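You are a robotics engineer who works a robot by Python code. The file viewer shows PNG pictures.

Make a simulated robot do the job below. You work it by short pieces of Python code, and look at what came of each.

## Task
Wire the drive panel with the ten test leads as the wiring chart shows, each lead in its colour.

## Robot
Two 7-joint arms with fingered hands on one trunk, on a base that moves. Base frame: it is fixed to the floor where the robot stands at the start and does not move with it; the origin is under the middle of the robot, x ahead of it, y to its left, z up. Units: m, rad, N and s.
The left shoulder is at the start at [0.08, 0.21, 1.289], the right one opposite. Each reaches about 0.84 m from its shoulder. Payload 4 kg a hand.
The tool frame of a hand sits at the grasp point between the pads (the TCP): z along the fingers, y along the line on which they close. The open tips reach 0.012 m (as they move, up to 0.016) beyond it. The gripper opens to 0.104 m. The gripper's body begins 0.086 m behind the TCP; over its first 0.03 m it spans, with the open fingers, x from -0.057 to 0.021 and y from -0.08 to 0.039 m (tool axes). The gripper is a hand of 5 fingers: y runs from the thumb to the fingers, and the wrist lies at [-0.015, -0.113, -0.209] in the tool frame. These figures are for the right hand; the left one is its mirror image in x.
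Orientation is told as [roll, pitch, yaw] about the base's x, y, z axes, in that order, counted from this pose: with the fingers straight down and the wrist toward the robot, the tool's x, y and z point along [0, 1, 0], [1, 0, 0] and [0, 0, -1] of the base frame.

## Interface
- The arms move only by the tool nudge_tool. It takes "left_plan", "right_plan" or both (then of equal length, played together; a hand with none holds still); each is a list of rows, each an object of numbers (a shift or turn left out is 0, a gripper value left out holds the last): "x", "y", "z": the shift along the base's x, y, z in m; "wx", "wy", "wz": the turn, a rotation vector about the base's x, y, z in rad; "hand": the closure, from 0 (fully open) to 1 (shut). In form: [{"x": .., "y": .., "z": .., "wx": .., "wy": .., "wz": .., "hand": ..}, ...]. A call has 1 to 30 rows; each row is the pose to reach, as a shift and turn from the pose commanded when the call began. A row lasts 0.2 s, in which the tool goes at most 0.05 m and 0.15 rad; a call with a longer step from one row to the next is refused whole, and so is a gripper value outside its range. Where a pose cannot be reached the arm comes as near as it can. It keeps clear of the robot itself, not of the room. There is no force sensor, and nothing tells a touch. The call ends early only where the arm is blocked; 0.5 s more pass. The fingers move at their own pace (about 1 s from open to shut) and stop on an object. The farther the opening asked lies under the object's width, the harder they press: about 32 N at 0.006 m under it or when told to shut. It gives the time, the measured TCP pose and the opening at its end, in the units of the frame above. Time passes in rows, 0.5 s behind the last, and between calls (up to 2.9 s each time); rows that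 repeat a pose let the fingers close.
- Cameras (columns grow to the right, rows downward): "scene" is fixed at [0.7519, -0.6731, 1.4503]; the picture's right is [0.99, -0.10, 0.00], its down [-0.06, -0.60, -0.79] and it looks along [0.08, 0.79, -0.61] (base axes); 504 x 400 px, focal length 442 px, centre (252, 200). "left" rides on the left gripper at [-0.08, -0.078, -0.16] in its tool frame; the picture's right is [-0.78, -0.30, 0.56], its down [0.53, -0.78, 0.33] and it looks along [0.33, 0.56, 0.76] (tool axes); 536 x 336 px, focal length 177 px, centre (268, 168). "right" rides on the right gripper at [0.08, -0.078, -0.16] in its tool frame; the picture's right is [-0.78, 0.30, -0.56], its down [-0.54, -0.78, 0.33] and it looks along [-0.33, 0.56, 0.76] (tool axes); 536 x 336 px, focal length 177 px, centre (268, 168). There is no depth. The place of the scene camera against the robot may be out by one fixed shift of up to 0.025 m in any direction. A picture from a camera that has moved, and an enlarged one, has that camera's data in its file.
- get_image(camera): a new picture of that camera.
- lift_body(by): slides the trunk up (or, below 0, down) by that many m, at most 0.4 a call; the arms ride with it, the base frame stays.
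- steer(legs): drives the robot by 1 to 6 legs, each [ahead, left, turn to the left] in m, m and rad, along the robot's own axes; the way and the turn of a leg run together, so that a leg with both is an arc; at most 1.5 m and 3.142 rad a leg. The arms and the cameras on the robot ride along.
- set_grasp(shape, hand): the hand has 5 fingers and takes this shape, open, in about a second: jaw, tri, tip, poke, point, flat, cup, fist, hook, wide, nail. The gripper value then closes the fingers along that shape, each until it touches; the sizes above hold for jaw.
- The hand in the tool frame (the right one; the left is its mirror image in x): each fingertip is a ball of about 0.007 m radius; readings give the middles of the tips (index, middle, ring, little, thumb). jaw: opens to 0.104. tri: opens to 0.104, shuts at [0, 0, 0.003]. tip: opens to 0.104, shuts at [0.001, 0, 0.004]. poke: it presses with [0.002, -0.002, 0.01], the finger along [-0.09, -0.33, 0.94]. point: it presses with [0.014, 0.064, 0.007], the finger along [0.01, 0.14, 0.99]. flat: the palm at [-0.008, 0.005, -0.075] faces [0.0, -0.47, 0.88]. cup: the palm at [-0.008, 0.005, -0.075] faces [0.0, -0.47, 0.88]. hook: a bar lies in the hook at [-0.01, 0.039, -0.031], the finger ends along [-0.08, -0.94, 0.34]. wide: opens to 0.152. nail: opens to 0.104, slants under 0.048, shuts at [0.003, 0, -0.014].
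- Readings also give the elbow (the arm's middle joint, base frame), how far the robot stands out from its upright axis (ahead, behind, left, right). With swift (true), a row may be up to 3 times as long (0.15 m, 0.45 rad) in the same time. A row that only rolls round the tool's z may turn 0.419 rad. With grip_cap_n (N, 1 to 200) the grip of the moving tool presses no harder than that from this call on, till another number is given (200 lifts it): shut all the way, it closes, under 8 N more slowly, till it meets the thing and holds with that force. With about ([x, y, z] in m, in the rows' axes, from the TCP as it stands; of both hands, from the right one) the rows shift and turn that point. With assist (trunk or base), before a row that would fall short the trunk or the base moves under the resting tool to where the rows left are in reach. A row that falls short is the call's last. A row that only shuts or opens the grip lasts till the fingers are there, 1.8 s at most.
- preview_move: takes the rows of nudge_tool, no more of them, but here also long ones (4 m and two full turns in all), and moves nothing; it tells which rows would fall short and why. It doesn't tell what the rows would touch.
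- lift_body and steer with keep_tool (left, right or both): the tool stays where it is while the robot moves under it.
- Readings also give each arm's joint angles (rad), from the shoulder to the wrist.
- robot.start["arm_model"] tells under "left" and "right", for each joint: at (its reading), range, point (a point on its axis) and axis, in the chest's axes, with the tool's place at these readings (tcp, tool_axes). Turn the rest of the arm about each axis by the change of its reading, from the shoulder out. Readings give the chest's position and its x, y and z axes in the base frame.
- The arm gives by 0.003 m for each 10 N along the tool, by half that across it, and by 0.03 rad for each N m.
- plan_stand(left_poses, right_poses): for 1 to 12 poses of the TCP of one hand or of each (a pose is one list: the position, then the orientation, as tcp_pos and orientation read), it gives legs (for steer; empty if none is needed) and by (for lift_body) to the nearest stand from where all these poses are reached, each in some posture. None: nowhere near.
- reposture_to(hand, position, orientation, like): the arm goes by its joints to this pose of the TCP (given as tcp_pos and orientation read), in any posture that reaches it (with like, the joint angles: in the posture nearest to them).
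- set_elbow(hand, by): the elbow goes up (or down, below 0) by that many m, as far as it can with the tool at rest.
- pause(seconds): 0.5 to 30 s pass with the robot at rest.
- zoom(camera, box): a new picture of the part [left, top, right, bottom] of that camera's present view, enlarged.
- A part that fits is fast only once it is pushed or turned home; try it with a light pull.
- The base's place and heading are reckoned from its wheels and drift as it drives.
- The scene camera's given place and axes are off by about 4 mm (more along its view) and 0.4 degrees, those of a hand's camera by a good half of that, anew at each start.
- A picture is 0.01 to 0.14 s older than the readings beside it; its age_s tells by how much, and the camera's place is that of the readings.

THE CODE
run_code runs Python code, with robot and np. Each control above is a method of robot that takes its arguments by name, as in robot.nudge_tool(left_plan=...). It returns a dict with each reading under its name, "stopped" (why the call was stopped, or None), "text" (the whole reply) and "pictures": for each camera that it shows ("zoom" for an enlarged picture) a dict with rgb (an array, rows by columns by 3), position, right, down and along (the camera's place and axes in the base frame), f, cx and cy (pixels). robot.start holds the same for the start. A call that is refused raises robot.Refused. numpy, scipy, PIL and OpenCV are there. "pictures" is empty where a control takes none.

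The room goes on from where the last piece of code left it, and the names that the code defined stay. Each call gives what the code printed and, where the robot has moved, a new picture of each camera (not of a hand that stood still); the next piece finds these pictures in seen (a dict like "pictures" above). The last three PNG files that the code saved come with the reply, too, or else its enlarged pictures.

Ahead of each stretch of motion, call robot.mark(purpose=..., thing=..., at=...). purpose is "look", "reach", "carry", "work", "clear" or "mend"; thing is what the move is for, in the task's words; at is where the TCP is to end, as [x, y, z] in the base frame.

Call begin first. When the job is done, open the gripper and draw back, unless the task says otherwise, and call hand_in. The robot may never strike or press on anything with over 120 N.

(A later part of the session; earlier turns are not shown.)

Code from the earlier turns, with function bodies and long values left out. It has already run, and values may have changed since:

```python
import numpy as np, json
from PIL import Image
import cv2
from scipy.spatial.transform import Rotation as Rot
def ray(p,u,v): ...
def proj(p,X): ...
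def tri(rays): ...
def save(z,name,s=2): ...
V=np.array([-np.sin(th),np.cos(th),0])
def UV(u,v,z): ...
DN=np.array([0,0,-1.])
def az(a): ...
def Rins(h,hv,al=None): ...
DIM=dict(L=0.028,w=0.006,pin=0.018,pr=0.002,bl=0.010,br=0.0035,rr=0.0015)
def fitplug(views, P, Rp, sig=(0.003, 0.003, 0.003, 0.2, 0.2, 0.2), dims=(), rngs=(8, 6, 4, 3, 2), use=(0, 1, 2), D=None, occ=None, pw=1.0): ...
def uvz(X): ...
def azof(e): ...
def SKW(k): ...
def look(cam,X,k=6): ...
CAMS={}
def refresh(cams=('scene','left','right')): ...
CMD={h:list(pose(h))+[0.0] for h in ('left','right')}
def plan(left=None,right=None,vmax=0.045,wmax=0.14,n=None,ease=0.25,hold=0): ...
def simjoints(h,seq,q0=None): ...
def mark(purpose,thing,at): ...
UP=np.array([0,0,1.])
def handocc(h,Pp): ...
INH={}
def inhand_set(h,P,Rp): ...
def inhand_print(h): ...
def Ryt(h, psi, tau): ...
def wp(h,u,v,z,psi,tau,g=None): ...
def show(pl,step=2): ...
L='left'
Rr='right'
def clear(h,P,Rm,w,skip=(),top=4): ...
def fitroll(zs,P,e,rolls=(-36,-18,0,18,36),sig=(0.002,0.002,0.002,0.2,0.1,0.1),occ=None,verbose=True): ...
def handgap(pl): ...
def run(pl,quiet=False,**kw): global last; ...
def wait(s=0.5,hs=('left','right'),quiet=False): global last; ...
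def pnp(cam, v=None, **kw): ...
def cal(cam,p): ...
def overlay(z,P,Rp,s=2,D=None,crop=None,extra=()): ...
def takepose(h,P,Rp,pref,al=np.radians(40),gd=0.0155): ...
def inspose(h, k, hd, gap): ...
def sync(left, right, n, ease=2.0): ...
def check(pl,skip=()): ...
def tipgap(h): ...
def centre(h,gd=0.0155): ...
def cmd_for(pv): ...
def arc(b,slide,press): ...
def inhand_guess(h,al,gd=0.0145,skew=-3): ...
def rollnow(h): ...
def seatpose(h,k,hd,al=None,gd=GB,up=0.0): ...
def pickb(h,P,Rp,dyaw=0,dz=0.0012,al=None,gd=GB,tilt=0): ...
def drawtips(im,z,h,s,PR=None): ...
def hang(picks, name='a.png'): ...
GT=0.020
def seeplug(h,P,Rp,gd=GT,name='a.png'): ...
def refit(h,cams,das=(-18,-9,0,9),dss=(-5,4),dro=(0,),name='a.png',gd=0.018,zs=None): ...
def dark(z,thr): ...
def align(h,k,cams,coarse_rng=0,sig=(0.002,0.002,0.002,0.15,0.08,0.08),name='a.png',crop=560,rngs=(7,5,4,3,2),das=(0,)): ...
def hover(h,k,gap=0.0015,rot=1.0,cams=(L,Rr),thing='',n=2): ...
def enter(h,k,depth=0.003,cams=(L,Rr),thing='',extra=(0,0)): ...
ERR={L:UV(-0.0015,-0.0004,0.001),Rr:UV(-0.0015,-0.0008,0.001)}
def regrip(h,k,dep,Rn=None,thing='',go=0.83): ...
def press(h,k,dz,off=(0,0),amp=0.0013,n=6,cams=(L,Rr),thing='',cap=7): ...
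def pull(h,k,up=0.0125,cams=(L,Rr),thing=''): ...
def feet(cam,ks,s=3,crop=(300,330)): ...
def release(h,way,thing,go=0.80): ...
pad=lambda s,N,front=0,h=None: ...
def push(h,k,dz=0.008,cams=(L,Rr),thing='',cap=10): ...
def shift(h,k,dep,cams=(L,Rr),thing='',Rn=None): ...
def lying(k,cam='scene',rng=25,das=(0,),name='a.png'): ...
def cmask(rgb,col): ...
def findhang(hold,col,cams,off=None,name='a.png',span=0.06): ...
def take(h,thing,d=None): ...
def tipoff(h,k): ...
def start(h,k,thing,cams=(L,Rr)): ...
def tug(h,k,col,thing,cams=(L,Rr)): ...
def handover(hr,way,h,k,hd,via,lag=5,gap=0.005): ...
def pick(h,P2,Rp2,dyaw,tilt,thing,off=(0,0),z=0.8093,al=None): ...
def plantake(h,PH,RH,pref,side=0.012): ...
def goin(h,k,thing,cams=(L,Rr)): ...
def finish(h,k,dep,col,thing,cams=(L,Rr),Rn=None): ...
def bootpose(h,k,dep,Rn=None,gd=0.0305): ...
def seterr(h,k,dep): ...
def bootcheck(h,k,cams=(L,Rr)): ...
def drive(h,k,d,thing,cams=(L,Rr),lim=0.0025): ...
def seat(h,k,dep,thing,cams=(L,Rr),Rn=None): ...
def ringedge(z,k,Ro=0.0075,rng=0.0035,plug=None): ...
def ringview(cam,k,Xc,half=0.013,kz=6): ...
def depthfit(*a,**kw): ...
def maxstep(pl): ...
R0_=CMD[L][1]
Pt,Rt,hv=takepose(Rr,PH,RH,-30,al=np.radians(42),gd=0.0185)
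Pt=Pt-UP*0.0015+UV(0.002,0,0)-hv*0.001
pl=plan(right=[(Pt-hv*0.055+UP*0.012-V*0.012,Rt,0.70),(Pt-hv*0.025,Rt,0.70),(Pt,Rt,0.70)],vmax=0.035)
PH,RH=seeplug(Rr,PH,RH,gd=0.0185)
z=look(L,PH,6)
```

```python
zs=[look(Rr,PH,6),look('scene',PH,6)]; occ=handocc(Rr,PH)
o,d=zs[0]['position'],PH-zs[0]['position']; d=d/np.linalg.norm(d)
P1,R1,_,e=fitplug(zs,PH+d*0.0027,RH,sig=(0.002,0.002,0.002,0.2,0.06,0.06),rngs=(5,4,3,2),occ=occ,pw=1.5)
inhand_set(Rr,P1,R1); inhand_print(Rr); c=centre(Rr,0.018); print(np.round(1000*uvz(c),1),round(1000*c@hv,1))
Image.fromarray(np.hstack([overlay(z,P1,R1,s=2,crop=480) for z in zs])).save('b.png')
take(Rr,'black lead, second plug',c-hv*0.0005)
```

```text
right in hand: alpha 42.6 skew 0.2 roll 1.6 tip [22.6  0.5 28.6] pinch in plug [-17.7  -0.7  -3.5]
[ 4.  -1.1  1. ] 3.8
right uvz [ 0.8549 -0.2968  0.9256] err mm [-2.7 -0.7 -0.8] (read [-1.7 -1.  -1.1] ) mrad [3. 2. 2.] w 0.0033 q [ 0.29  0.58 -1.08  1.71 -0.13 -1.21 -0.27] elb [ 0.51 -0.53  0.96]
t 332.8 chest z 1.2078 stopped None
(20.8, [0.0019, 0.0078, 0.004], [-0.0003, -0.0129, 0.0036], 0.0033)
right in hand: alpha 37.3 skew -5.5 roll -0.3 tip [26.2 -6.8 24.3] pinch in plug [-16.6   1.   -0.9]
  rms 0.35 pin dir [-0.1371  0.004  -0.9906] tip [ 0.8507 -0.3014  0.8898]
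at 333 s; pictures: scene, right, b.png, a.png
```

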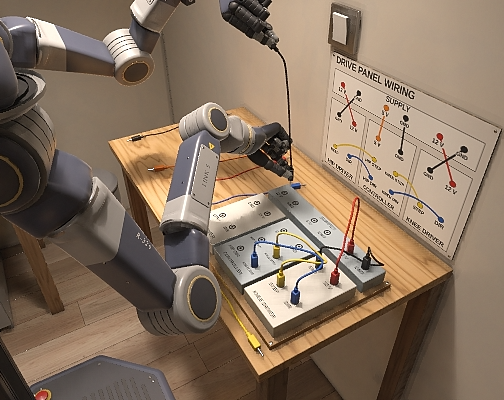

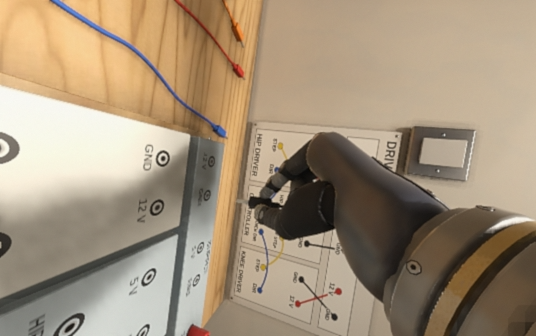

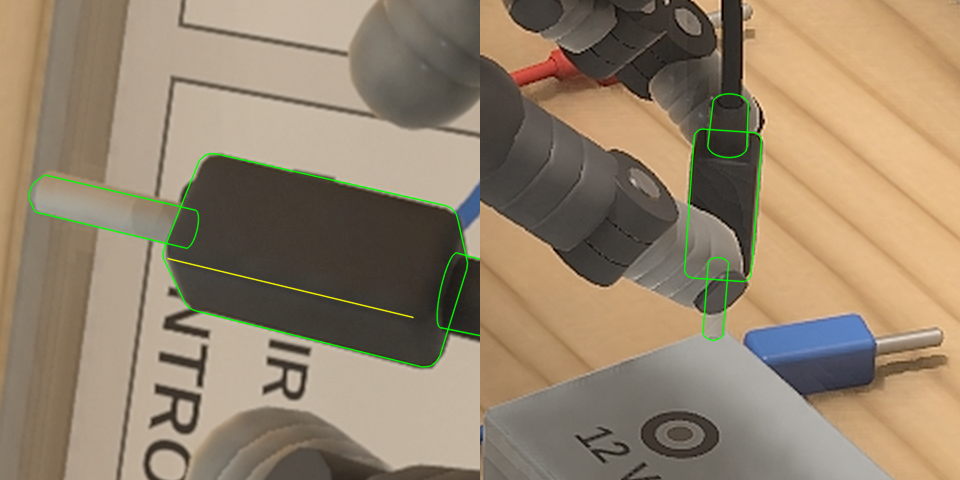

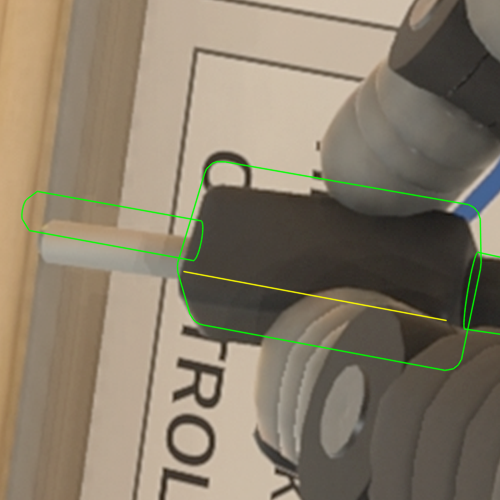

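```python
left=[wp(L,0.84,-0.24,1.13,-125,52),wp(L,0.86,-0.265,1.03,-113,53),wp(L,0.86,-0.335,0.965,-108,53)]
right=[wp(Rr,0.84,-0.36,0.965,62,49),wp(Rr,0.815,-0.40,1.04,78,49),wp(Rr,0.80,-0.385,1.115,85,49)]
pl=sync(left,right,13); check(pl)
```

```text
left min margin 0.41 max err 0.0 max dq 0.08
right min margin 0.5 max err 0.0 max dq 0.16
hand gap 0.037
left tightest ((111.4, 'blocks', 'thumb tip'), 12)
right tightest ((74.6, 'blocks', 'thumb tip'), 0)
tcp dist [0.266 0.225 0.183 0.151 0.141 0.152 0.169]
left max step 0.027 0.058
right max step 0.026 0.067
['every row is in reach']
at 333 s; pictures: scene
```

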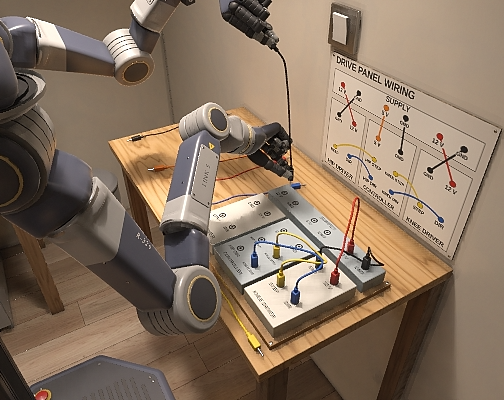

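```python
mark('mend','black lead',left[-1][0])
run(pl,grip_cap_n=9); print(tipgap(L),tipgap(Rr))
z=look('scene',UV(0.86,-0.36,1.03),2.4); save(z,'b.png',1.5)
```

```text
left uvz [ 0.8583 -0.3334  0.9663] err mm [-1.7  1.6  1.3] (read [ 0.   0.3 -0.2] ) mrad [-2.  3. -1.] w 0.0068 q [ 0.17  0.67 -0.74  1.53  0.89 -1.01 -1.57] elb [ 0.54 -0.    0.96]
right uvz [ 0.7974 -0.3834  1.1155] err mm [-2.6  1.6  0.5] (read [-0.9 -0.4  0.6] ) mrad [ 1.  3. -1.] w 0.0037 q [ 0.76  0.99 -0.82  2.06  1.05 -1.43 -0.94] elb [ 0.54 -0.65  1.03]
t 336.6 chest z 1.2086 stopped None
(19.3, [-0.0008, 0.008, 0.004], [-0.0009, -0.0113, 0.0031], 0.0068) (21.1, [0.0019, 0.0078, 0.004], [-0.0001, -0.0132, 0.0029], 0.0037)
at 337 s; pictures: scene, right, left, b.png
```

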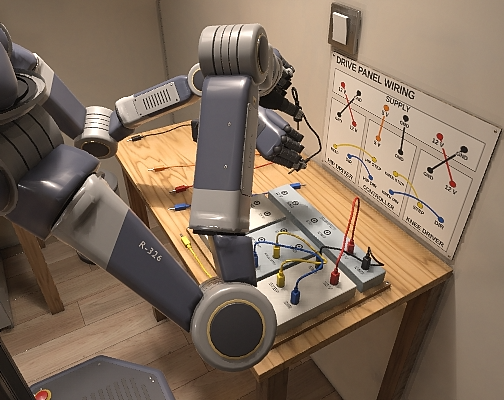

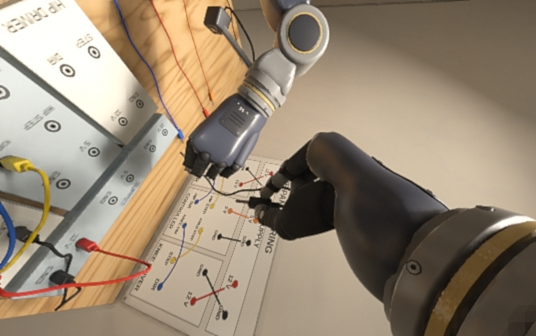

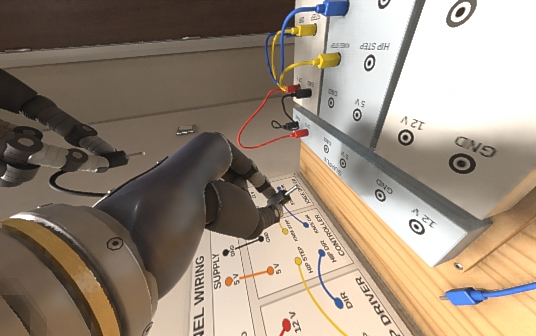

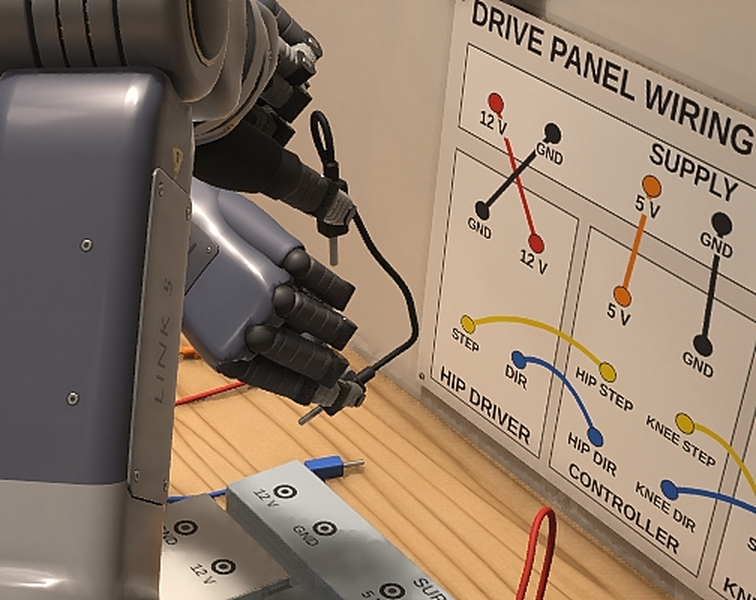

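```python
P0,R0_,g=CMD[L]; P0=P0.copy()
seq=[(P0-UP*0.004,R0_,0.80),(P0-UP*0.012,R0_,0.70)]; keep=list(CMD[L]); CMD[L]=list(seq[-1])
seq+=plan(left=[(UV(0.815,-0.315,0.945),Ryt(L,-108,52),0.70),(UV(0.785,-0.315,0.935),Ryt(L,-108,52),0.70)],vmax=0.035)[L]; CMD[L]=keep
mark('mend','black lead',seq[-1][0])
run({L:seq}); print(tipgap(Rr))
z=look('scene',UV(0.86,-0.36,1.0),2.4); save(z,'b.png',1.5)
```

```text
left uvz [ 0.7835 -0.3155  0.936 ] err mm [-1.5 -0.5  1. ] (read [-1.1 -0.3 -0.2] ) mrad [-0. -0.  0.] w 0.0327 q [ 0.32  0.38 -0.84  1.79  0.77 -1.07 -1.6 ] elb [ 0.46 -0.    0.93]
t 338.5 chest z 1.2086 stopped None
(21.1, [0.0019, 0.0078, 0.004], [-0.0001, -0.0132, 0.0029], 0.0037)
at 341 s; pictures: scene, left, b.png
```

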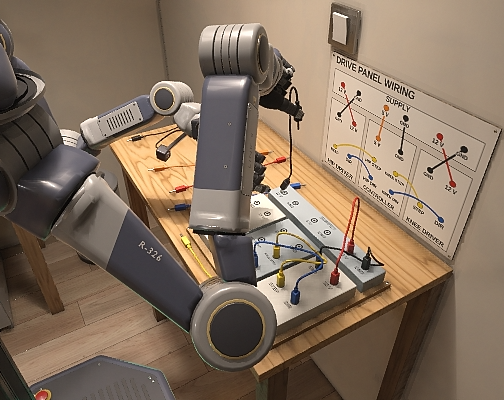

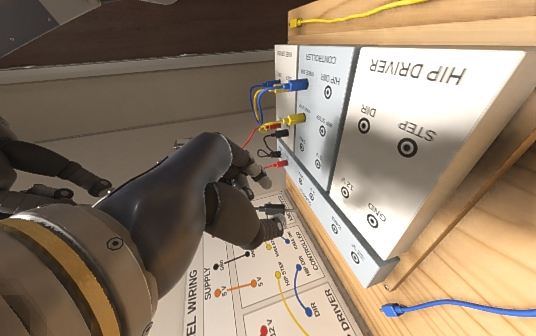

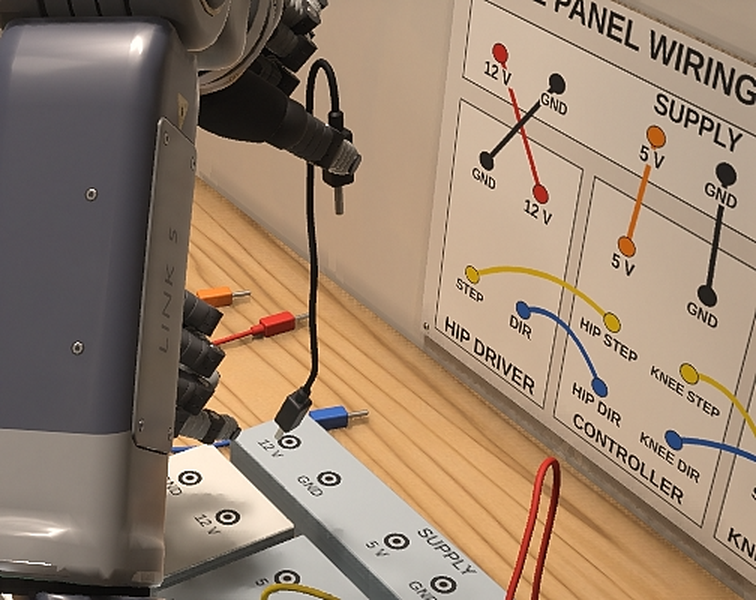

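```python
refresh(); pnp(L); pnp(Rr)
X,er=tri([ray(cal('scene',CAMS['scene']),285,183),ray(cal(L,CAMS[L]),274,209)]); print(uvz(X),er)
za=look('scene',X,6); zb=look(L,X,6); zc=look(Rr,X,6)
save(za,'a.png',1.5); save(zb,'b.png',1.5); save(zc,'c.png',1.5)
```

```text
left 12 mean off mm [1.14 0.52] score 0.95
  pnp left 12 [-0.3 -0.9 -0.6  0.7 -0.1  0. ] px 0.02
right 9 mean off mm [-1.88  0.52] score 0.93
  pnp right 8 [ 0.9 -0.9  1.3 -0.9 -1.6 -1.5] px 0.03
[ 0.8244 -0.3353  0.9265] [np.float64(0.0014879113910573616), np.float64(0.0014879113910572553)]
at 341 s; pictures: a.png, b.png, c.png
```

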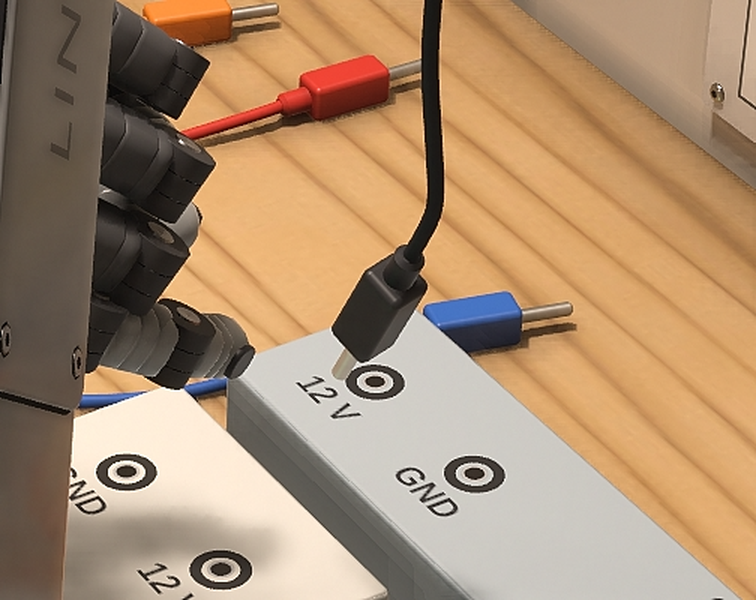

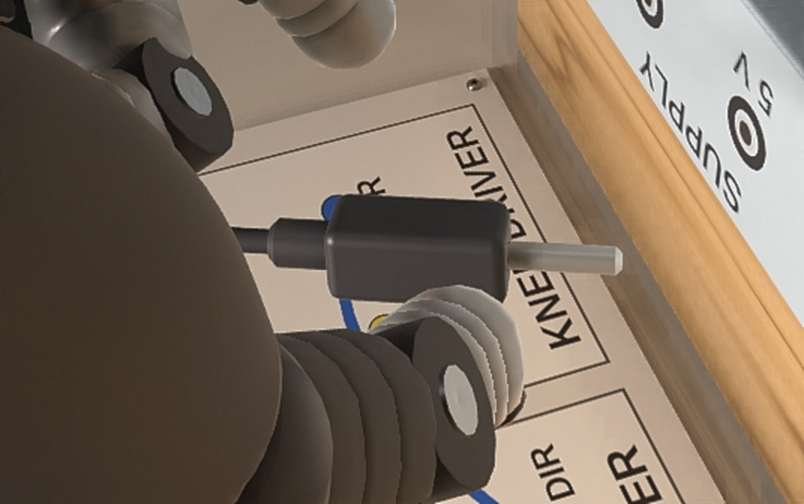

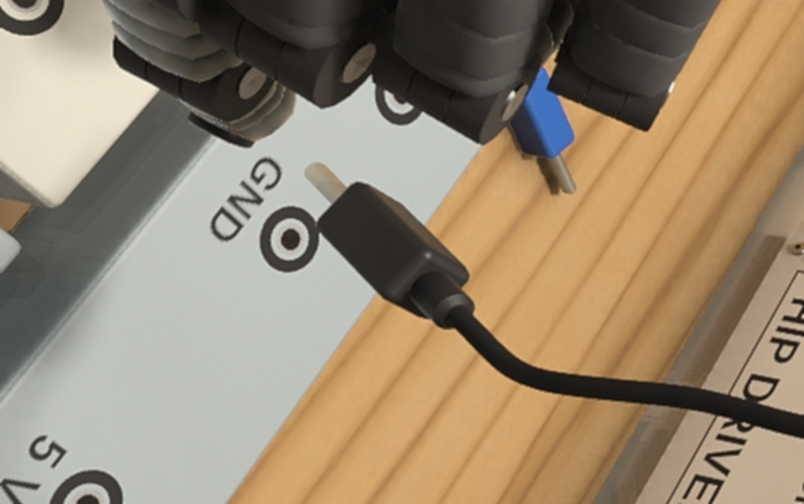

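```python
def tri3(pts): return tri([ray(z,p[0]/1.5,p[1]/1.5) for z,p in zip((za,zb,zc),pts)])
T,e1=tri3([(338,377),(622,261),(310,168)]); B,e2=tri3([(413,252),(268,241),(457,313)]); print(uvz(T),uvz(B),np.linalg.norm(T-B),np.round(e1,4),np.round(e2,4))
e=(T-B)/np.linalg.norm(T-B); PH,RH=fitroll([za,zb,zc],T-e*DIM['pin'],e); print(uvz(PH),uvz(RH[:,0]))
Image.fromarray(np.hstack([overlay(z,PH,RH,s=2,crop=420) for z in (za,zb,zc)])).save('a.png')
for pref in (-45,0,45):
    Pt,Rt,hv=takepose(L,PH,RH,pref,al=np.radians(38),gd=GT); print(pref,uvz(Pt),'hv',uvz(hv),'z',uvz(Rt[:,2]),'y',uvz(Rt[:,1]),clear(L,Pt,Rt,0.03,top=1))
```

```text
[ 0.8231 -0.3225  0.8977] [ 0.8258 -0.3447  0.9443] 0.051692888145245496 [0.0002 0.0003 0.0002] [0.0007 0.0002 0.0006]
  rolls [(-12, np.float64(0.73)), (-11, np.float64(0.73)), (-11, np.float64(0.73)), (11, np.float64(0.54)), (11, np.float64(0.54))]
[ 0.8242 -0.3294  0.9125] [-0.048   0.4344 -0.8994]
-45 [ 0.825  -0.3377  0.9336] hv [ 0.2043 -0.8772 -0.4345] z [ 0.1315 -0.4238 -0.8962] y [-0.9777 -0.2046 -0.0467] [(79.1, 'blocks', 'index tip')]
0 [ 0.8236 -0.3396  0.9328] hv [0.9777 0.2046 0.0467] z [ 0.7409  0.4287 -0.517 ] y [ 0.2043 -0.8772 -0.4345] [(70.9, 'blocks', 'index mid')]
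45 [ 0.8236 -0.3396  0.9328] hv [0.9777 0.2046 0.0467] z [ 0.7409  0.4287 -0.517 ] y [ 0.2043 -0.8772 -0.4345] [(70.9, 'blocks', 'index mid')]
at 341 s; pictures: a.png
```

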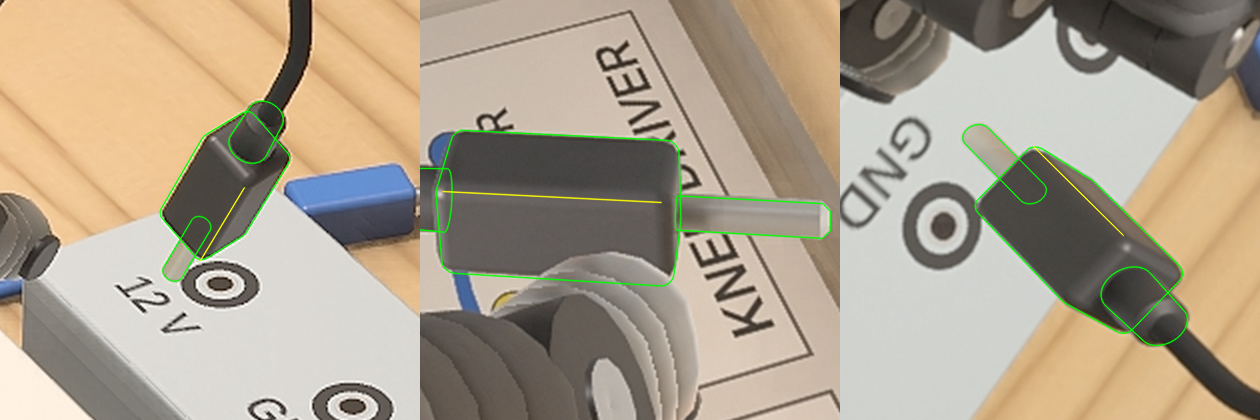

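```python
ax=np.cross(RH[:,0],DN); Rb=Rot.from_rotvec(ax/np.linalg.norm(ax)*np.radians(5)).as_matrix()@RH; Pc=PH-RH[:,0]*GT
Pt,Rt,hv=takepose(L,Pc+Rb[:,0]*GT,Rb,0,al=np.radians(38),gd=GT); Pt=Pt-UP*0.002+UV(0.002,0,0)-hv*0.001
pl=plan(left=[(Pt-hv*0.03,Rt,0.70),(Pt,Rt,0.70)],vmax=0.03); check(pl)
if handgap(pl)>0.02:
    mark('reach','black lead, first plug again',Pt)
    run(pl); pnp(L)
    PH,RH=seeplug(L,PH,RH)
    z=look('scene',PH,6); Image.fromarray(overlay(z,PH,RH,s=2,crop=500)).save('b.png')
```

```text
left min margin 0.66 max err 0.0 max dq 0.27
hand gap 0.047
left tightest ((60.4, 'CKS', 'index mid'), 4)
tcp dist [0.193 0.19  0.19  0.191]
left max step 0.022 0.14
['every row is in reach']
left uvz [ 0.8242 -0.3418  0.9324] err mm [-0.4 -2.2  1.6] (read [-0.6 -1.2  0.9] ) mrad [4. 3. 3.] w 0.0324 q [-0.21  0.68 -0.84  1.53 -0.08 -1.35 -0.74] elb [ 0.55 -0.07  0.97]
t 342.4 chest z 1.2086 stopped None
left 12 mean off mm [0.03 0.87] score 0.96
  pnp left 12 [-0.5 -0.9  0.3 -0.4 -2.1  0.2] px 0.04
left in hand: alpha 37.3 skew -5.3 roll 4.5 tip [-31.5  -4.6  26. ] pinch in plug [-22.3  -0.5   0.5]
  rms 0.45 at [ 0.8229 -0.3306  0.9109] centre [-0.7  0.6 -1.9]
at 342 s; pictures: scene, left, a.png, b.png
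```

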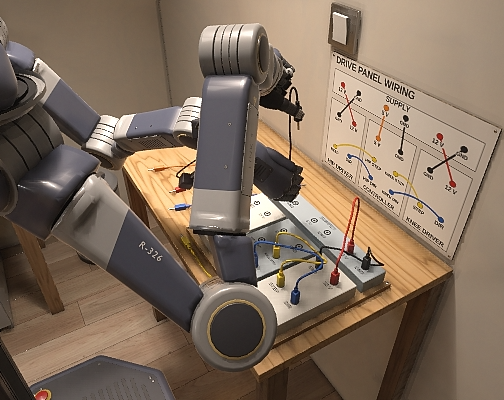

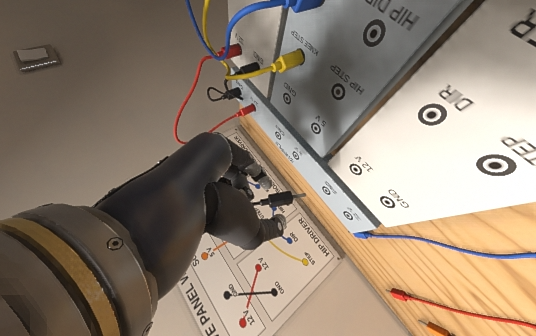

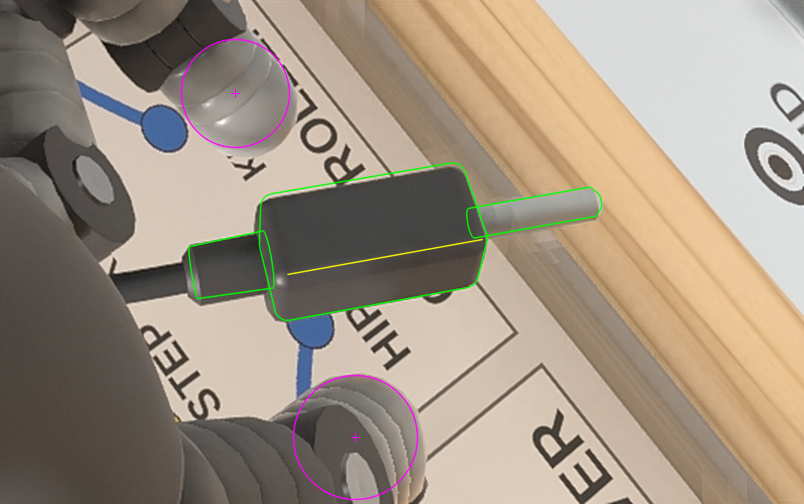

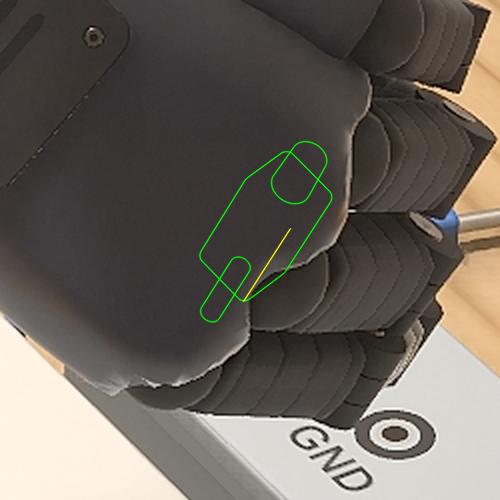

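```python
take(L,'black lead, first plug again',UV(-0.0016,0.0008,-0.0022))
inhand_guess(Rr,42,0.017,-6); INH[Rr]=(INH[Rr][0]+[-0.001,-0.001,0.001],INH[Rr][1]); refit(Rr,[Rr,'scene'],das=(-6,0,6),dss=(-8,-2,4),name='b.png')
for hd in (-82,-75,-68):
    Pi,Ri=inspose(Rr,'CG',hd,0.005); pl=plan(right=[(Pi+UP*0.05,Ri),(Pi,Ri),(Pi-UP*0.014,Ri)]); J=simjoints(Rr,pl[Rr])
    print(hd,uvz(Pi),clear(Rr,Pi-UP*0.014,Ri,0.006,top=2),clear(Rr,Pi-UP*0.012,Ri,0.018,top=1),J[-1].round(2))
```

```text
left uvz [ 0.821  -0.3402  0.9291] err mm [-2.  -1.4  0.5] (read [ 0.  -1.4  1.1] ) mrad [4. 3. 1.] w 0.0061 q [-0.2   0.67 -0.85  1.53 -0.08 -1.34 -0.74] elb [ 0.55 -0.07  0.97]
t 344.6 chest z 1.2086 stopped None
(22.5, [-0.0008, 0.0082, 0.0038], [-0.0001, -0.0143, 0.0031], 0.0061)
left in hand: alpha 37.0 skew -6.1 roll 1.0 tip [-28.7  -7.   24.7] pinch in plug [-19.3   0.2  -0.1]
  rms 0.62 pin dir [-0.0792  0.4501 -0.8895] tip [ 0.8197 -0.3199  0.8964]
  scores [0.55, 0.55, 0.55, 0.55, 0.37, 0.33, 0.3, 0.3, 0.28]
right in hand: alpha 44.6 skew -6.6 roll 11.5 tip [23.2 -8.4 26.5] pinch in plug [-16.2   2.1  -0.4]
-82 [ 0.8038 -0.4267  0.8829] [(14.5, 'CKS', 'thumb prox'), (14.5, 'blocks', 'thumb tip')] [(12.1, 'CKS', 'thumb prox')] [ 0.2   0.31 -0.88  1.63 -0.76 -1.46  0.27  0.    0.54]
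-75 [ 0.8034 -0.4262  0.8829] [(12.3, 'CKS', 'thumb prox'), (13.3, 'CKS', 'thumb tip')] [(9.9, 'CKS', 'thumb prox')] [ 0.36  0.24 -0.99  1.71 -0.74 -1.33  0.16  0.    0.67]
-68 [ 0.8029 -0.4258  0.8829] [(9.6, 'CKS', 'thumb prox'), (11.6, 'CKS', 'thumb tip')] [(7.2, 'CKS', 'thumb prox')] [ 0.52  0.16 -1.06  1.77 -0.7  -1.18  0.02  0.    0.79]
at 345 s; pictures: scene, left, a.png, b.png
```

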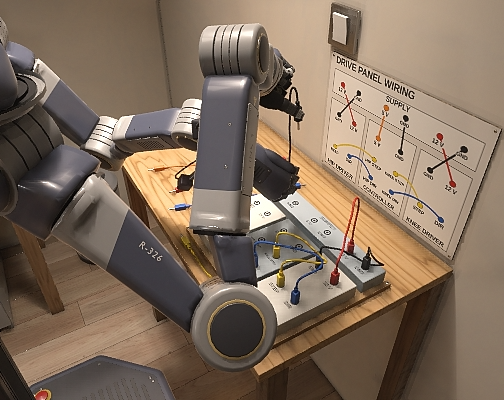

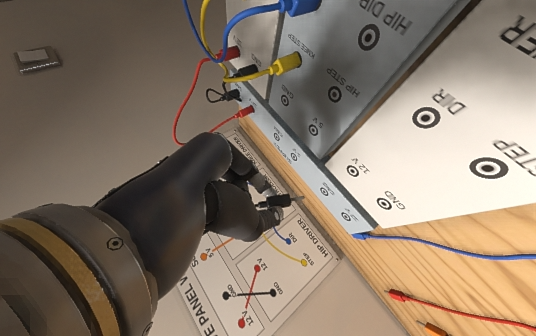

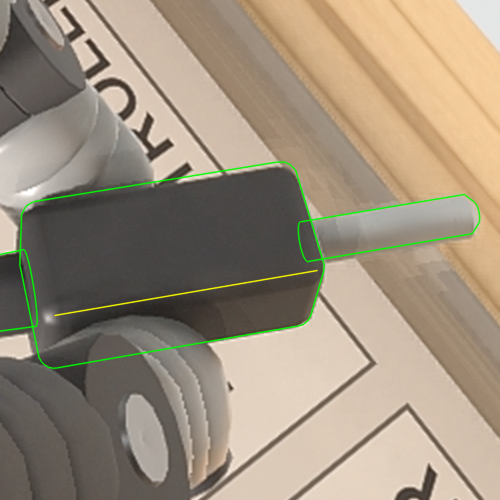

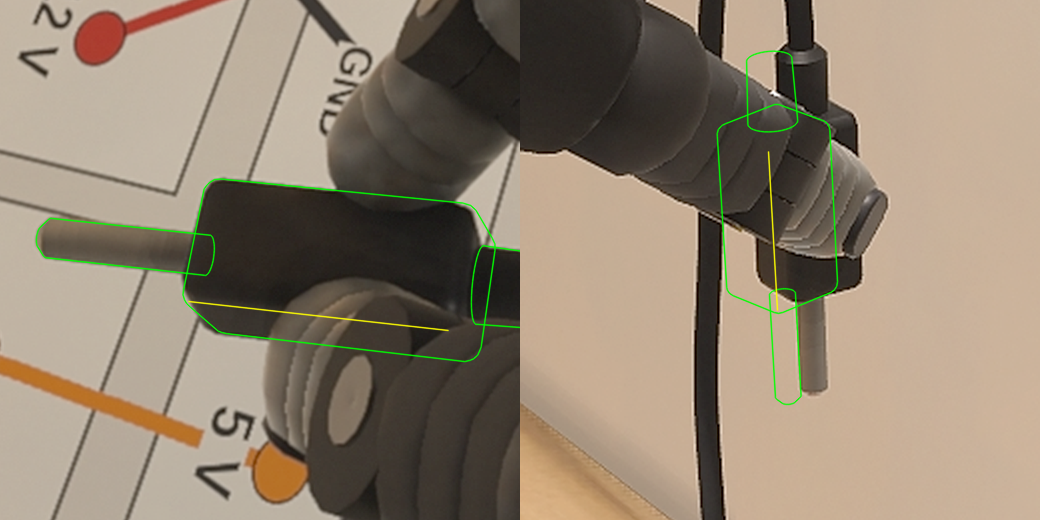

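```python
ERR[Rr]=UV(-0.0026,0.0003,0.0)
Pi,Ri=inspose(Rr,'CG',-78,0.006); Pi=Pi-ERR[Rr]
left=[wp(L,0.875,-0.325,0.935,-100,53),wp(L,0.915,-0.325,0.935,-125,53),wp(L,0.925,-0.34,0.93,-138,53),wp(L,0.925,-0.345,0.93,-140,53)]
right=[wp(Rr,0.795,-0.39,1.06,62,47),wp(Rr,0.795,-0.385,0.975,30,46),(Pi+UV(0.002,0.03,0.018),Ri),(Pi,Ri)]
pl=sync(left,right,16); check(pl)
```

```text
left min margin 0.4 max err 0.0 max dq 0.23
right min margin 0.29 max err 0.0 max dq 0.17
hand gap 0.027
left tightest ((72.1, 'blocks', 'index tip'), 0)
right tightest ((19.6, 'CKS', 'thumb prox'), 15)
tcp dist [0.192 0.18  0.167 0.155 0.146 0.14  0.131 0.147]
left max step 0.012 0.11
right max step 0.028 0.11
['every row is in reach']
at 345 s; pictures: scene
```

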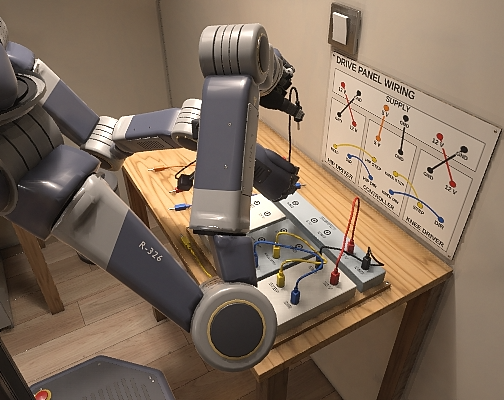

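```python
left=[wp(L,0.875,-0.325,0.935,-100,53),wp(L,0.915,-0.325,0.935,-125,53),wp(L,0.925,-0.345,0.928,-138,53),wp(L,0.92,-0.365,0.922,-140,53)]
pl=sync(left,right,16); hg=handgap(pl); print(hg,np.linalg.norm(pl[L][-1][0]-Pi)); show(pl,0)
TH='black lead plug into GND of controller'
if hg>0.018:
    mark('carry',TH,Pi)
    run(pl,grip_cap_n=8)
    pnp(L); pnp(Rr); print(tipgap(L),tipgap(Rr))
    zs=align(Rr,'CG',[Rr,L],coarse_rng=25,das=(-7,0,7))
    z=look('scene',SKW('CG')+UV(0.03,0.02,0.04),2.2); save(z,'b.png',1.5)
```

```text
0.027 0.1349597949019612
left min margin 0.4 max err 0.0 max dq 0.23
right min margin 0.29 max err 0.0 max dq 0.17
left uvz [ 0.9199 -0.3637  0.9231] err mm [-0.1  1.3  1.1] (read [0.  0.1 0.1] ) mrad [-1.  2.  1.] w 0.0046 q [-0.05  1.07 -0.63  0.57  1.6  -1.28 -2.57] elb [ 0.63 -0.05  1.05]
right uvz [ 0.8061 -0.4258  0.8853] err mm [-0.1  0.9  1.4] (read [0.1 1.3 0.3] ) mrad [ 1. -2.  6.] w 0.0029 q [ 0.53  0.5  -1.36  1.73 -0.55 -1.57  0.36] elb [ 0.48 -0.56  0.95]
t 348.4 chest z 1.2084 stopped None
left 8 mean off mm [0.68 1.7 ] score 0.94
  pnp left 8 [-0.7 -2.  -0.1  0.5 -0.4 -0.7] px 0.03
right 9 mean off mm [-0.33  1.31] score 0.95
  pnp right 9 [-0.1 -1.2  0.3 -0.3 -0.7 -0.6] px 0.04
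(22.0, [-0.0024, 0.0075, 0.0053], [-0.0001, -0.0143, 0.0031], 0.0046) (20.8, [0.0019, 0.0078, 0.004], [-0.0011, -0.0128, 0.0035], 0.0029)
  rings [('right', 0.96, 0.0), ('left', 0.94, 0.04)]
right in hand: alpha 43.5 skew -7.0 roll 5.8 tip [21.5 -6.2 32. ] pinch in plug [-18.6   0.1  -6. ]
  score [0.41 0.55] tip-socket mm [ 5.5 -4.9  5.3] tilt deg [-0.5  1. ]
at 348 s; pictures: scene, right, left, a.png, b.png
```

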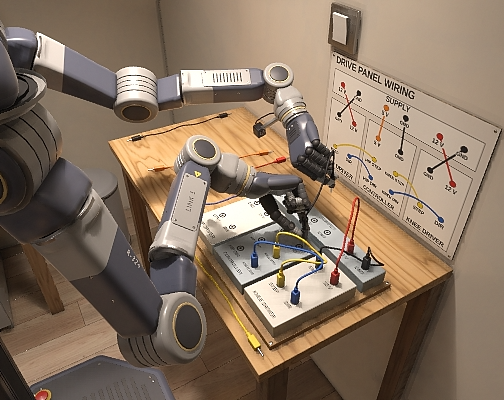

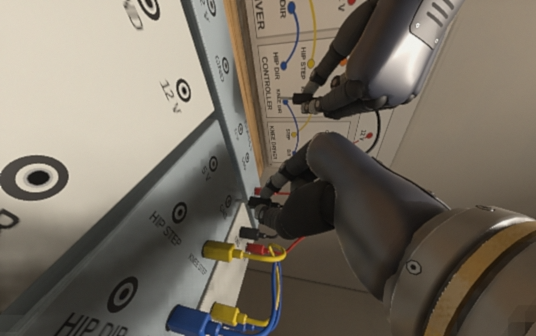

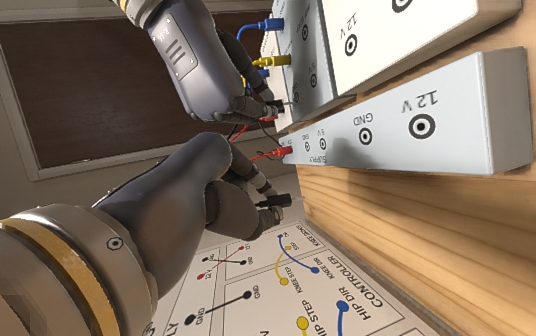

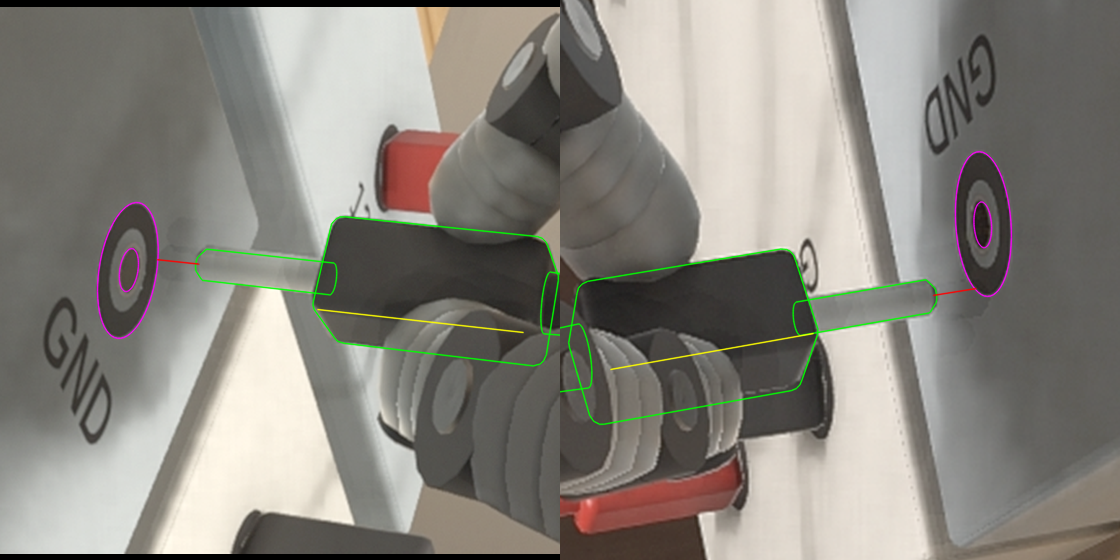

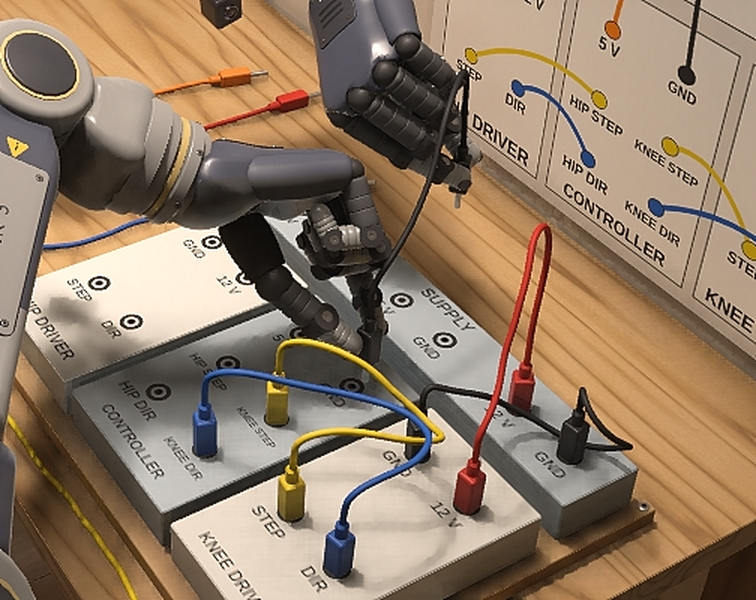

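```python
dep=goin(Rr,'CG',TH); print(dep)
```

```text
left 8 mean off mm [0.63 1.88] score 0.93
  pnp left 7 [-0.6 -2.1 -0.   1.2 -0.  -0.6] px 0.03
right 11 mean off mm [-1.73  1.35] score 0.92
  pnp right 10 [ 0.4 -1.3  0.7 -0.  -1.1 -2.6] px 0.08
right uvz [ 0.7988 -0.4215  0.8811] err mm [-1.5 -0.4  1.1] (read [-0.5 -0.5  0.3] ) mrad [-2. -0. -4.] w 0.0029 q [ 0.51  0.48 -1.38  1.71 -0.59 -1.59  0.38] elb [ 0.48 -0.55  0.94]
t 349.2 chest z 1.2084 stopped None
  rings [('right', 0.77, 0.06), ('left', 0.81, 0.08)]
right in hand: alpha 42.5 skew -6.7 roll 4.2 tip [21.8 -6.1 31.7] pinch in plug [-18.6   0.   -6.2]
  score [0.49 0.58] tip-socket mm [-1.1  0.1  0.9] tilt deg [-0.   0.9]
left 8 mean off mm [0.56 1.93] score 0.94
  pnp left 8 [-0.6 -2.1 -0.   0.3 -0.2 -0.7] px 0.02
right 11 mean off mm [-1.75  3.  ] score 0.91
  pnp right 9 [ 0.6 -2.7  0.7 -2.  -1.2 -0.2] px 0.06
right uvz [ 0.7999 -0.4217  0.8768] err mm [-1.5 -0.5  1.2] (read [-0.7 -0.6  1.2] ) mrad [-3. -0. -3.] w 0.0029 q [ 0.51  0.48 -1.38  1.7  -0.59 -1.58  0.39] elb [ 0.48 -0.55  0.94]
t 350.3 chest z 1.2084 stopped None
  rings [('right', 0.8, 0.09), ('left', 0.81, 0.0)]
right in hand: alpha 42.5 skew -7.4 roll 5.4 tip [21.9 -6.4 31.6] pinch in plug [-18.6  -0.   -6. ]
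  score [0.42 0.46] tip-socket mm [-0.2  0.  -3.4] tilt deg [-0.8  0.7]
right uvz [ 0.7992 -0.4188  0.868 ] err mm [-1.8  2.1  0.4] (read [-0.5  1.4  1.8] ) mrad [-3.  1. -1.] w 0.0017 q [ 0.52  0.48 -1.4   1.68 -0.59 -1.56  0.41] elb [ 0.48 -0.55  0.94]
t 351.5 chest z 1.2096 stopped None
left 8 mean off mm [0.44 2.76] score 0.93
  pnp left 7 [-0.5 -2.2  0.4  1.1  1.1  0.1] px 0.03
right 6 mean off mm [-3.43  1.42] score 0.91
  pnp right 6 [ 1.2 -1.1  1.6 -0.  -2.1 -2.5] px 0.07
  rings [('right', 0.7, 0.14), ('left', 0.76, 0.09)]
right in hand: alpha 44.1 skew -9.0 roll 4.0 tip [19.9 -6.7 31.8] pinch in plug [-17.5   0.1  -6. ]
  score [0.39 0.31] tip-socket mm [-0.4 -0.1 -9.3] tilt deg [-2.  -1.1]
(22.4, [0.0012, 0.0094, 0.005], [-0.0011, -0.0128, 0.0035], 0.0017)
0.009290238557825157
at 351 s; pictures: scene, right, a.png
```

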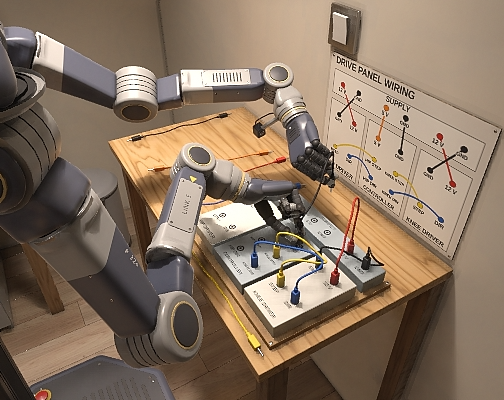

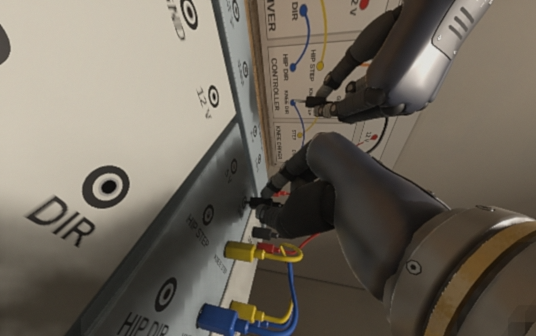

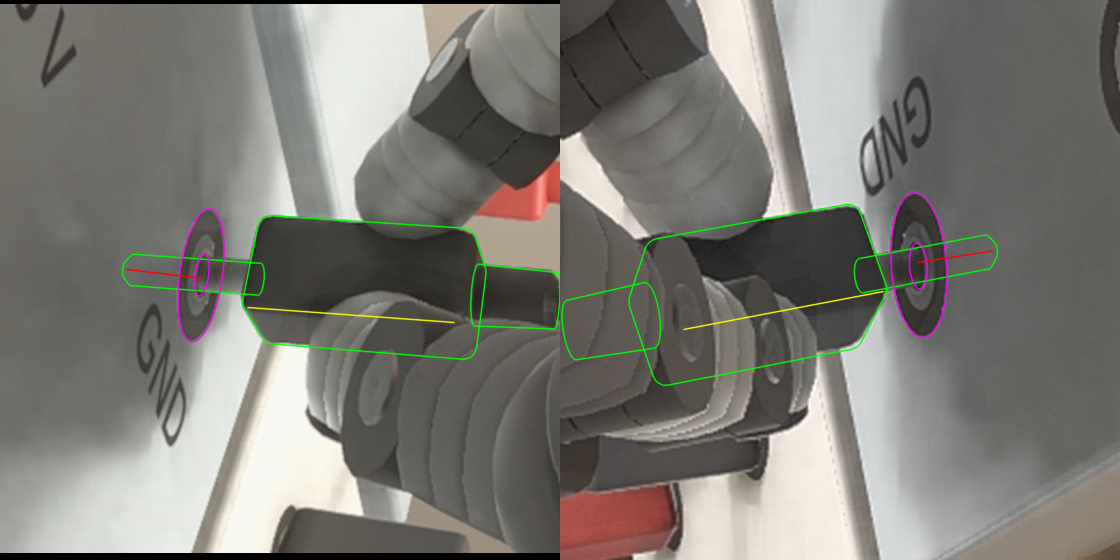

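```python
ERR[Rr]=UV(-0.0008,-0.0006,0)
dep=finish(Rr,'CG',dep,'black',TH,Rn=Rins(Rr,az(-80),np.radians(41)))
```

```text
ERR [-1.2  0.4  1. ]
right uvz [ 0.8014 -0.4274  0.882 ] err mm [-1.3  0.4  0.3] (read [-2.  -1.4  0.2] ) mrad [ 3. -2.  6.] w 0.0046 q [ 0.42  0.56 -1.3   1.66 -0.48 -1.68  0.31] elb [ 0.5  -0.55  0.95]
t 354.3 chest z 1.2095 stopped None
left 8 mean off mm [0.54 2.79] score 0.93
  pnp left 7 [-0.6 -2.2  0.4  0.8  1.2  0. ] px 0.02
right 9 mean off mm [-1.32  1.64] score 0.93
  pnp right 8 [ 0.3 -1.4  0.6 -0.7  0.  -1.1] px 0.06
(18.2, [0.0019, 0.0096, 0.0042], [0.0001, -0.0085, 0.0033], 0.0046)
  depth mm 9.6 lateral [ 0.6 -0.2] tilt [-1.6  0.3] face az 18 score 0.17
right in hand: alpha 40.5 skew -1.7 roll 7.3 tip [37.3 -1.4 33.8] pinch in plug [-30.8  -0.7   0.5]
  boot grip: gap 18.2 fore/aft mm 0.5 up mm -0.3
right uvz [ 0.8001 -0.4256  0.8701] err mm [-0.7  2.2  5.6] (read [1.  1.6 6.3] ) mrad [  4. -13.   7.] w 0.0027 q [ 0.43  0.53 -1.32  1.63 -0.51 -1.65  0.33] elb [ 0.5  -0.55  0.95]
t 356.2 chest z 1.2104 stopped None
left 7 mean off mm [0.56 2.7 ] score 0.94
  pnp left 7 [-0.6 -2.1  0.3  0.1  1.3 -0.1] px 0.02
right 8 mean off mm [-3.02  1.41] score 0.93
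  pnp right 8 [ 0.8 -0.9  1.1  0.5 -0.9 -0.8] px 0.05
  depth mm 17.5 lateral [ 0.2 -0.3] tilt [-0.8  0.4] face az 19 score 0.41
right in hand: alpha 40.2 skew -1.5 roll 8.5 tip [33.4 -1.7 32.7] pinch in plug [-30.2  -0.5   0.7]
(19.3, [0.0, 0.0096, 0.0039], [-0.0047, -0.009, 0.0023], 0.0027)
right uvz [ 0.7994 -0.4273  0.8748] err mm [-1.4  0.5  1.1] (read [-0.4  0.4  0.7] ) mrad [ 3. -3.  6.] w 0.0019 q [ 0.43  0.54 -1.31  1.65 -0.5  -1.66  0.32] elb [ 0.5  -0.54  0.95]
t 357.1 chest z 1.2101 stopped None
left 7 mean off mm [0.43 2.56] score 0.95
  pnp left 7 [-0.4 -2.1  0.3  0.2  1.3 -0.2] px 0.03
right 8 mean off mm [-0.29  0.41] score 0.95
  pnp right 8 [ 0.5 -0.5 -0.2  0.3  0.3 -0.6] px 0.04
  depth mm 15.5 lateral [-0.1 -0.3] tilt [-0.   0.8] face az 19 score 0.41
right in hand: alpha 40.3 skew -0.2 roll 9.0 tip [35.  -0.4 33. ] pinch in plug [-29.7  -1.3   0.5]
(19.1, [0.0009, 0.0098, 0.0052], [-0.0026, -0.0089, 0.0032], 0.0019)
HELD
at 357 s; pictures: scene, right, a.png
```

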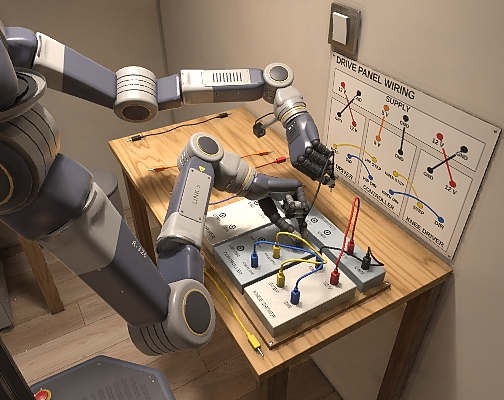

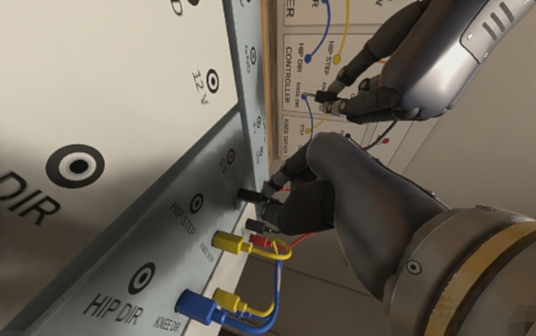

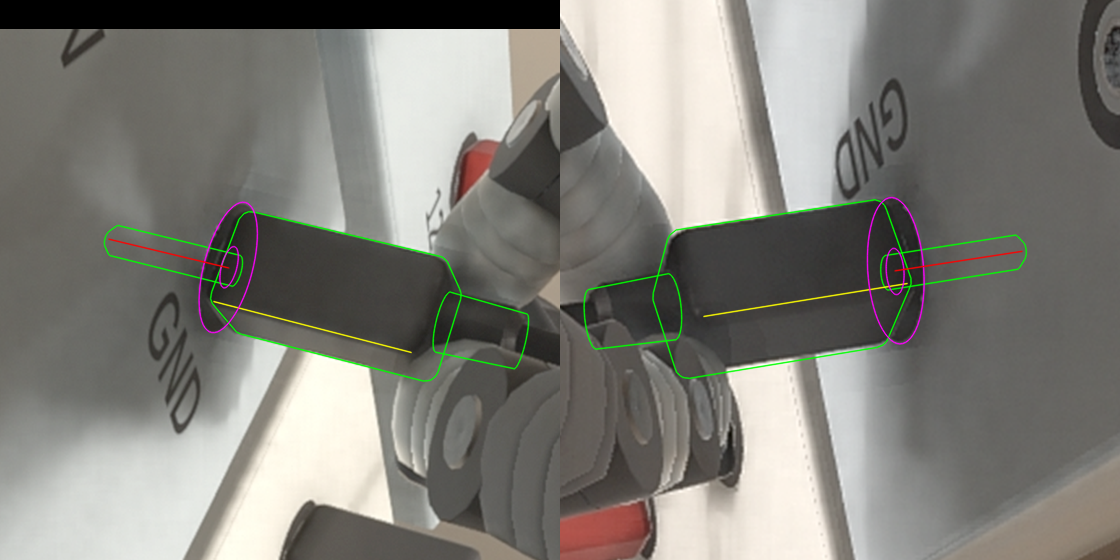

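```python
def feet(cam,ks,s=3,crop=(300,330),gam=0.6,norm=False):
    ims=[]
    for k in ks:
        z=look(cam,SKW(k)+UP*0.005,6); c=proj(z,SKW(k)+UP*0.004); a=proj(z,SKW(k)+UP*0.01)-proj(z,SKW(k)); px=z['f']/((SKW(k)-z['position'])@z['along'])/1000
        ang=np.degrees(np.arctan2(a[0],-a[1])); M=cv2.getRotationMatrix2D((float(c[0]),float(c[1])),ang,12/px); M[:,2]+=np.array([crop[0]/2,crop[1]*0.6])-c
        im=cv2.warpAffine(z['rgb'],M,crop,flags=cv2.INTER_CUBIC).astype(float)
        if norm: r=im[200:,:]; lo,hi=np.percentile(r,0.5),np.percentile(r,97); im=np.clip((im-lo*0.8)/(hi-lo*0.8),0,1)*255
        im=np.ascontiguousarray((255*(im/255.)**gam).astype(np.uint8)); cv2.putText(im,k,(5,20),0,0.7,(0,255,0),2); ims.append(im)
    return np.hstack(ims)
Image.fromarray(np.vstack([feet(c,['CG','CKS','KG','S12c'],norm=True) for c in (L,Rr,'scene')])).save('a.png')
```

```text
at 357 s; pictures: a.png
```

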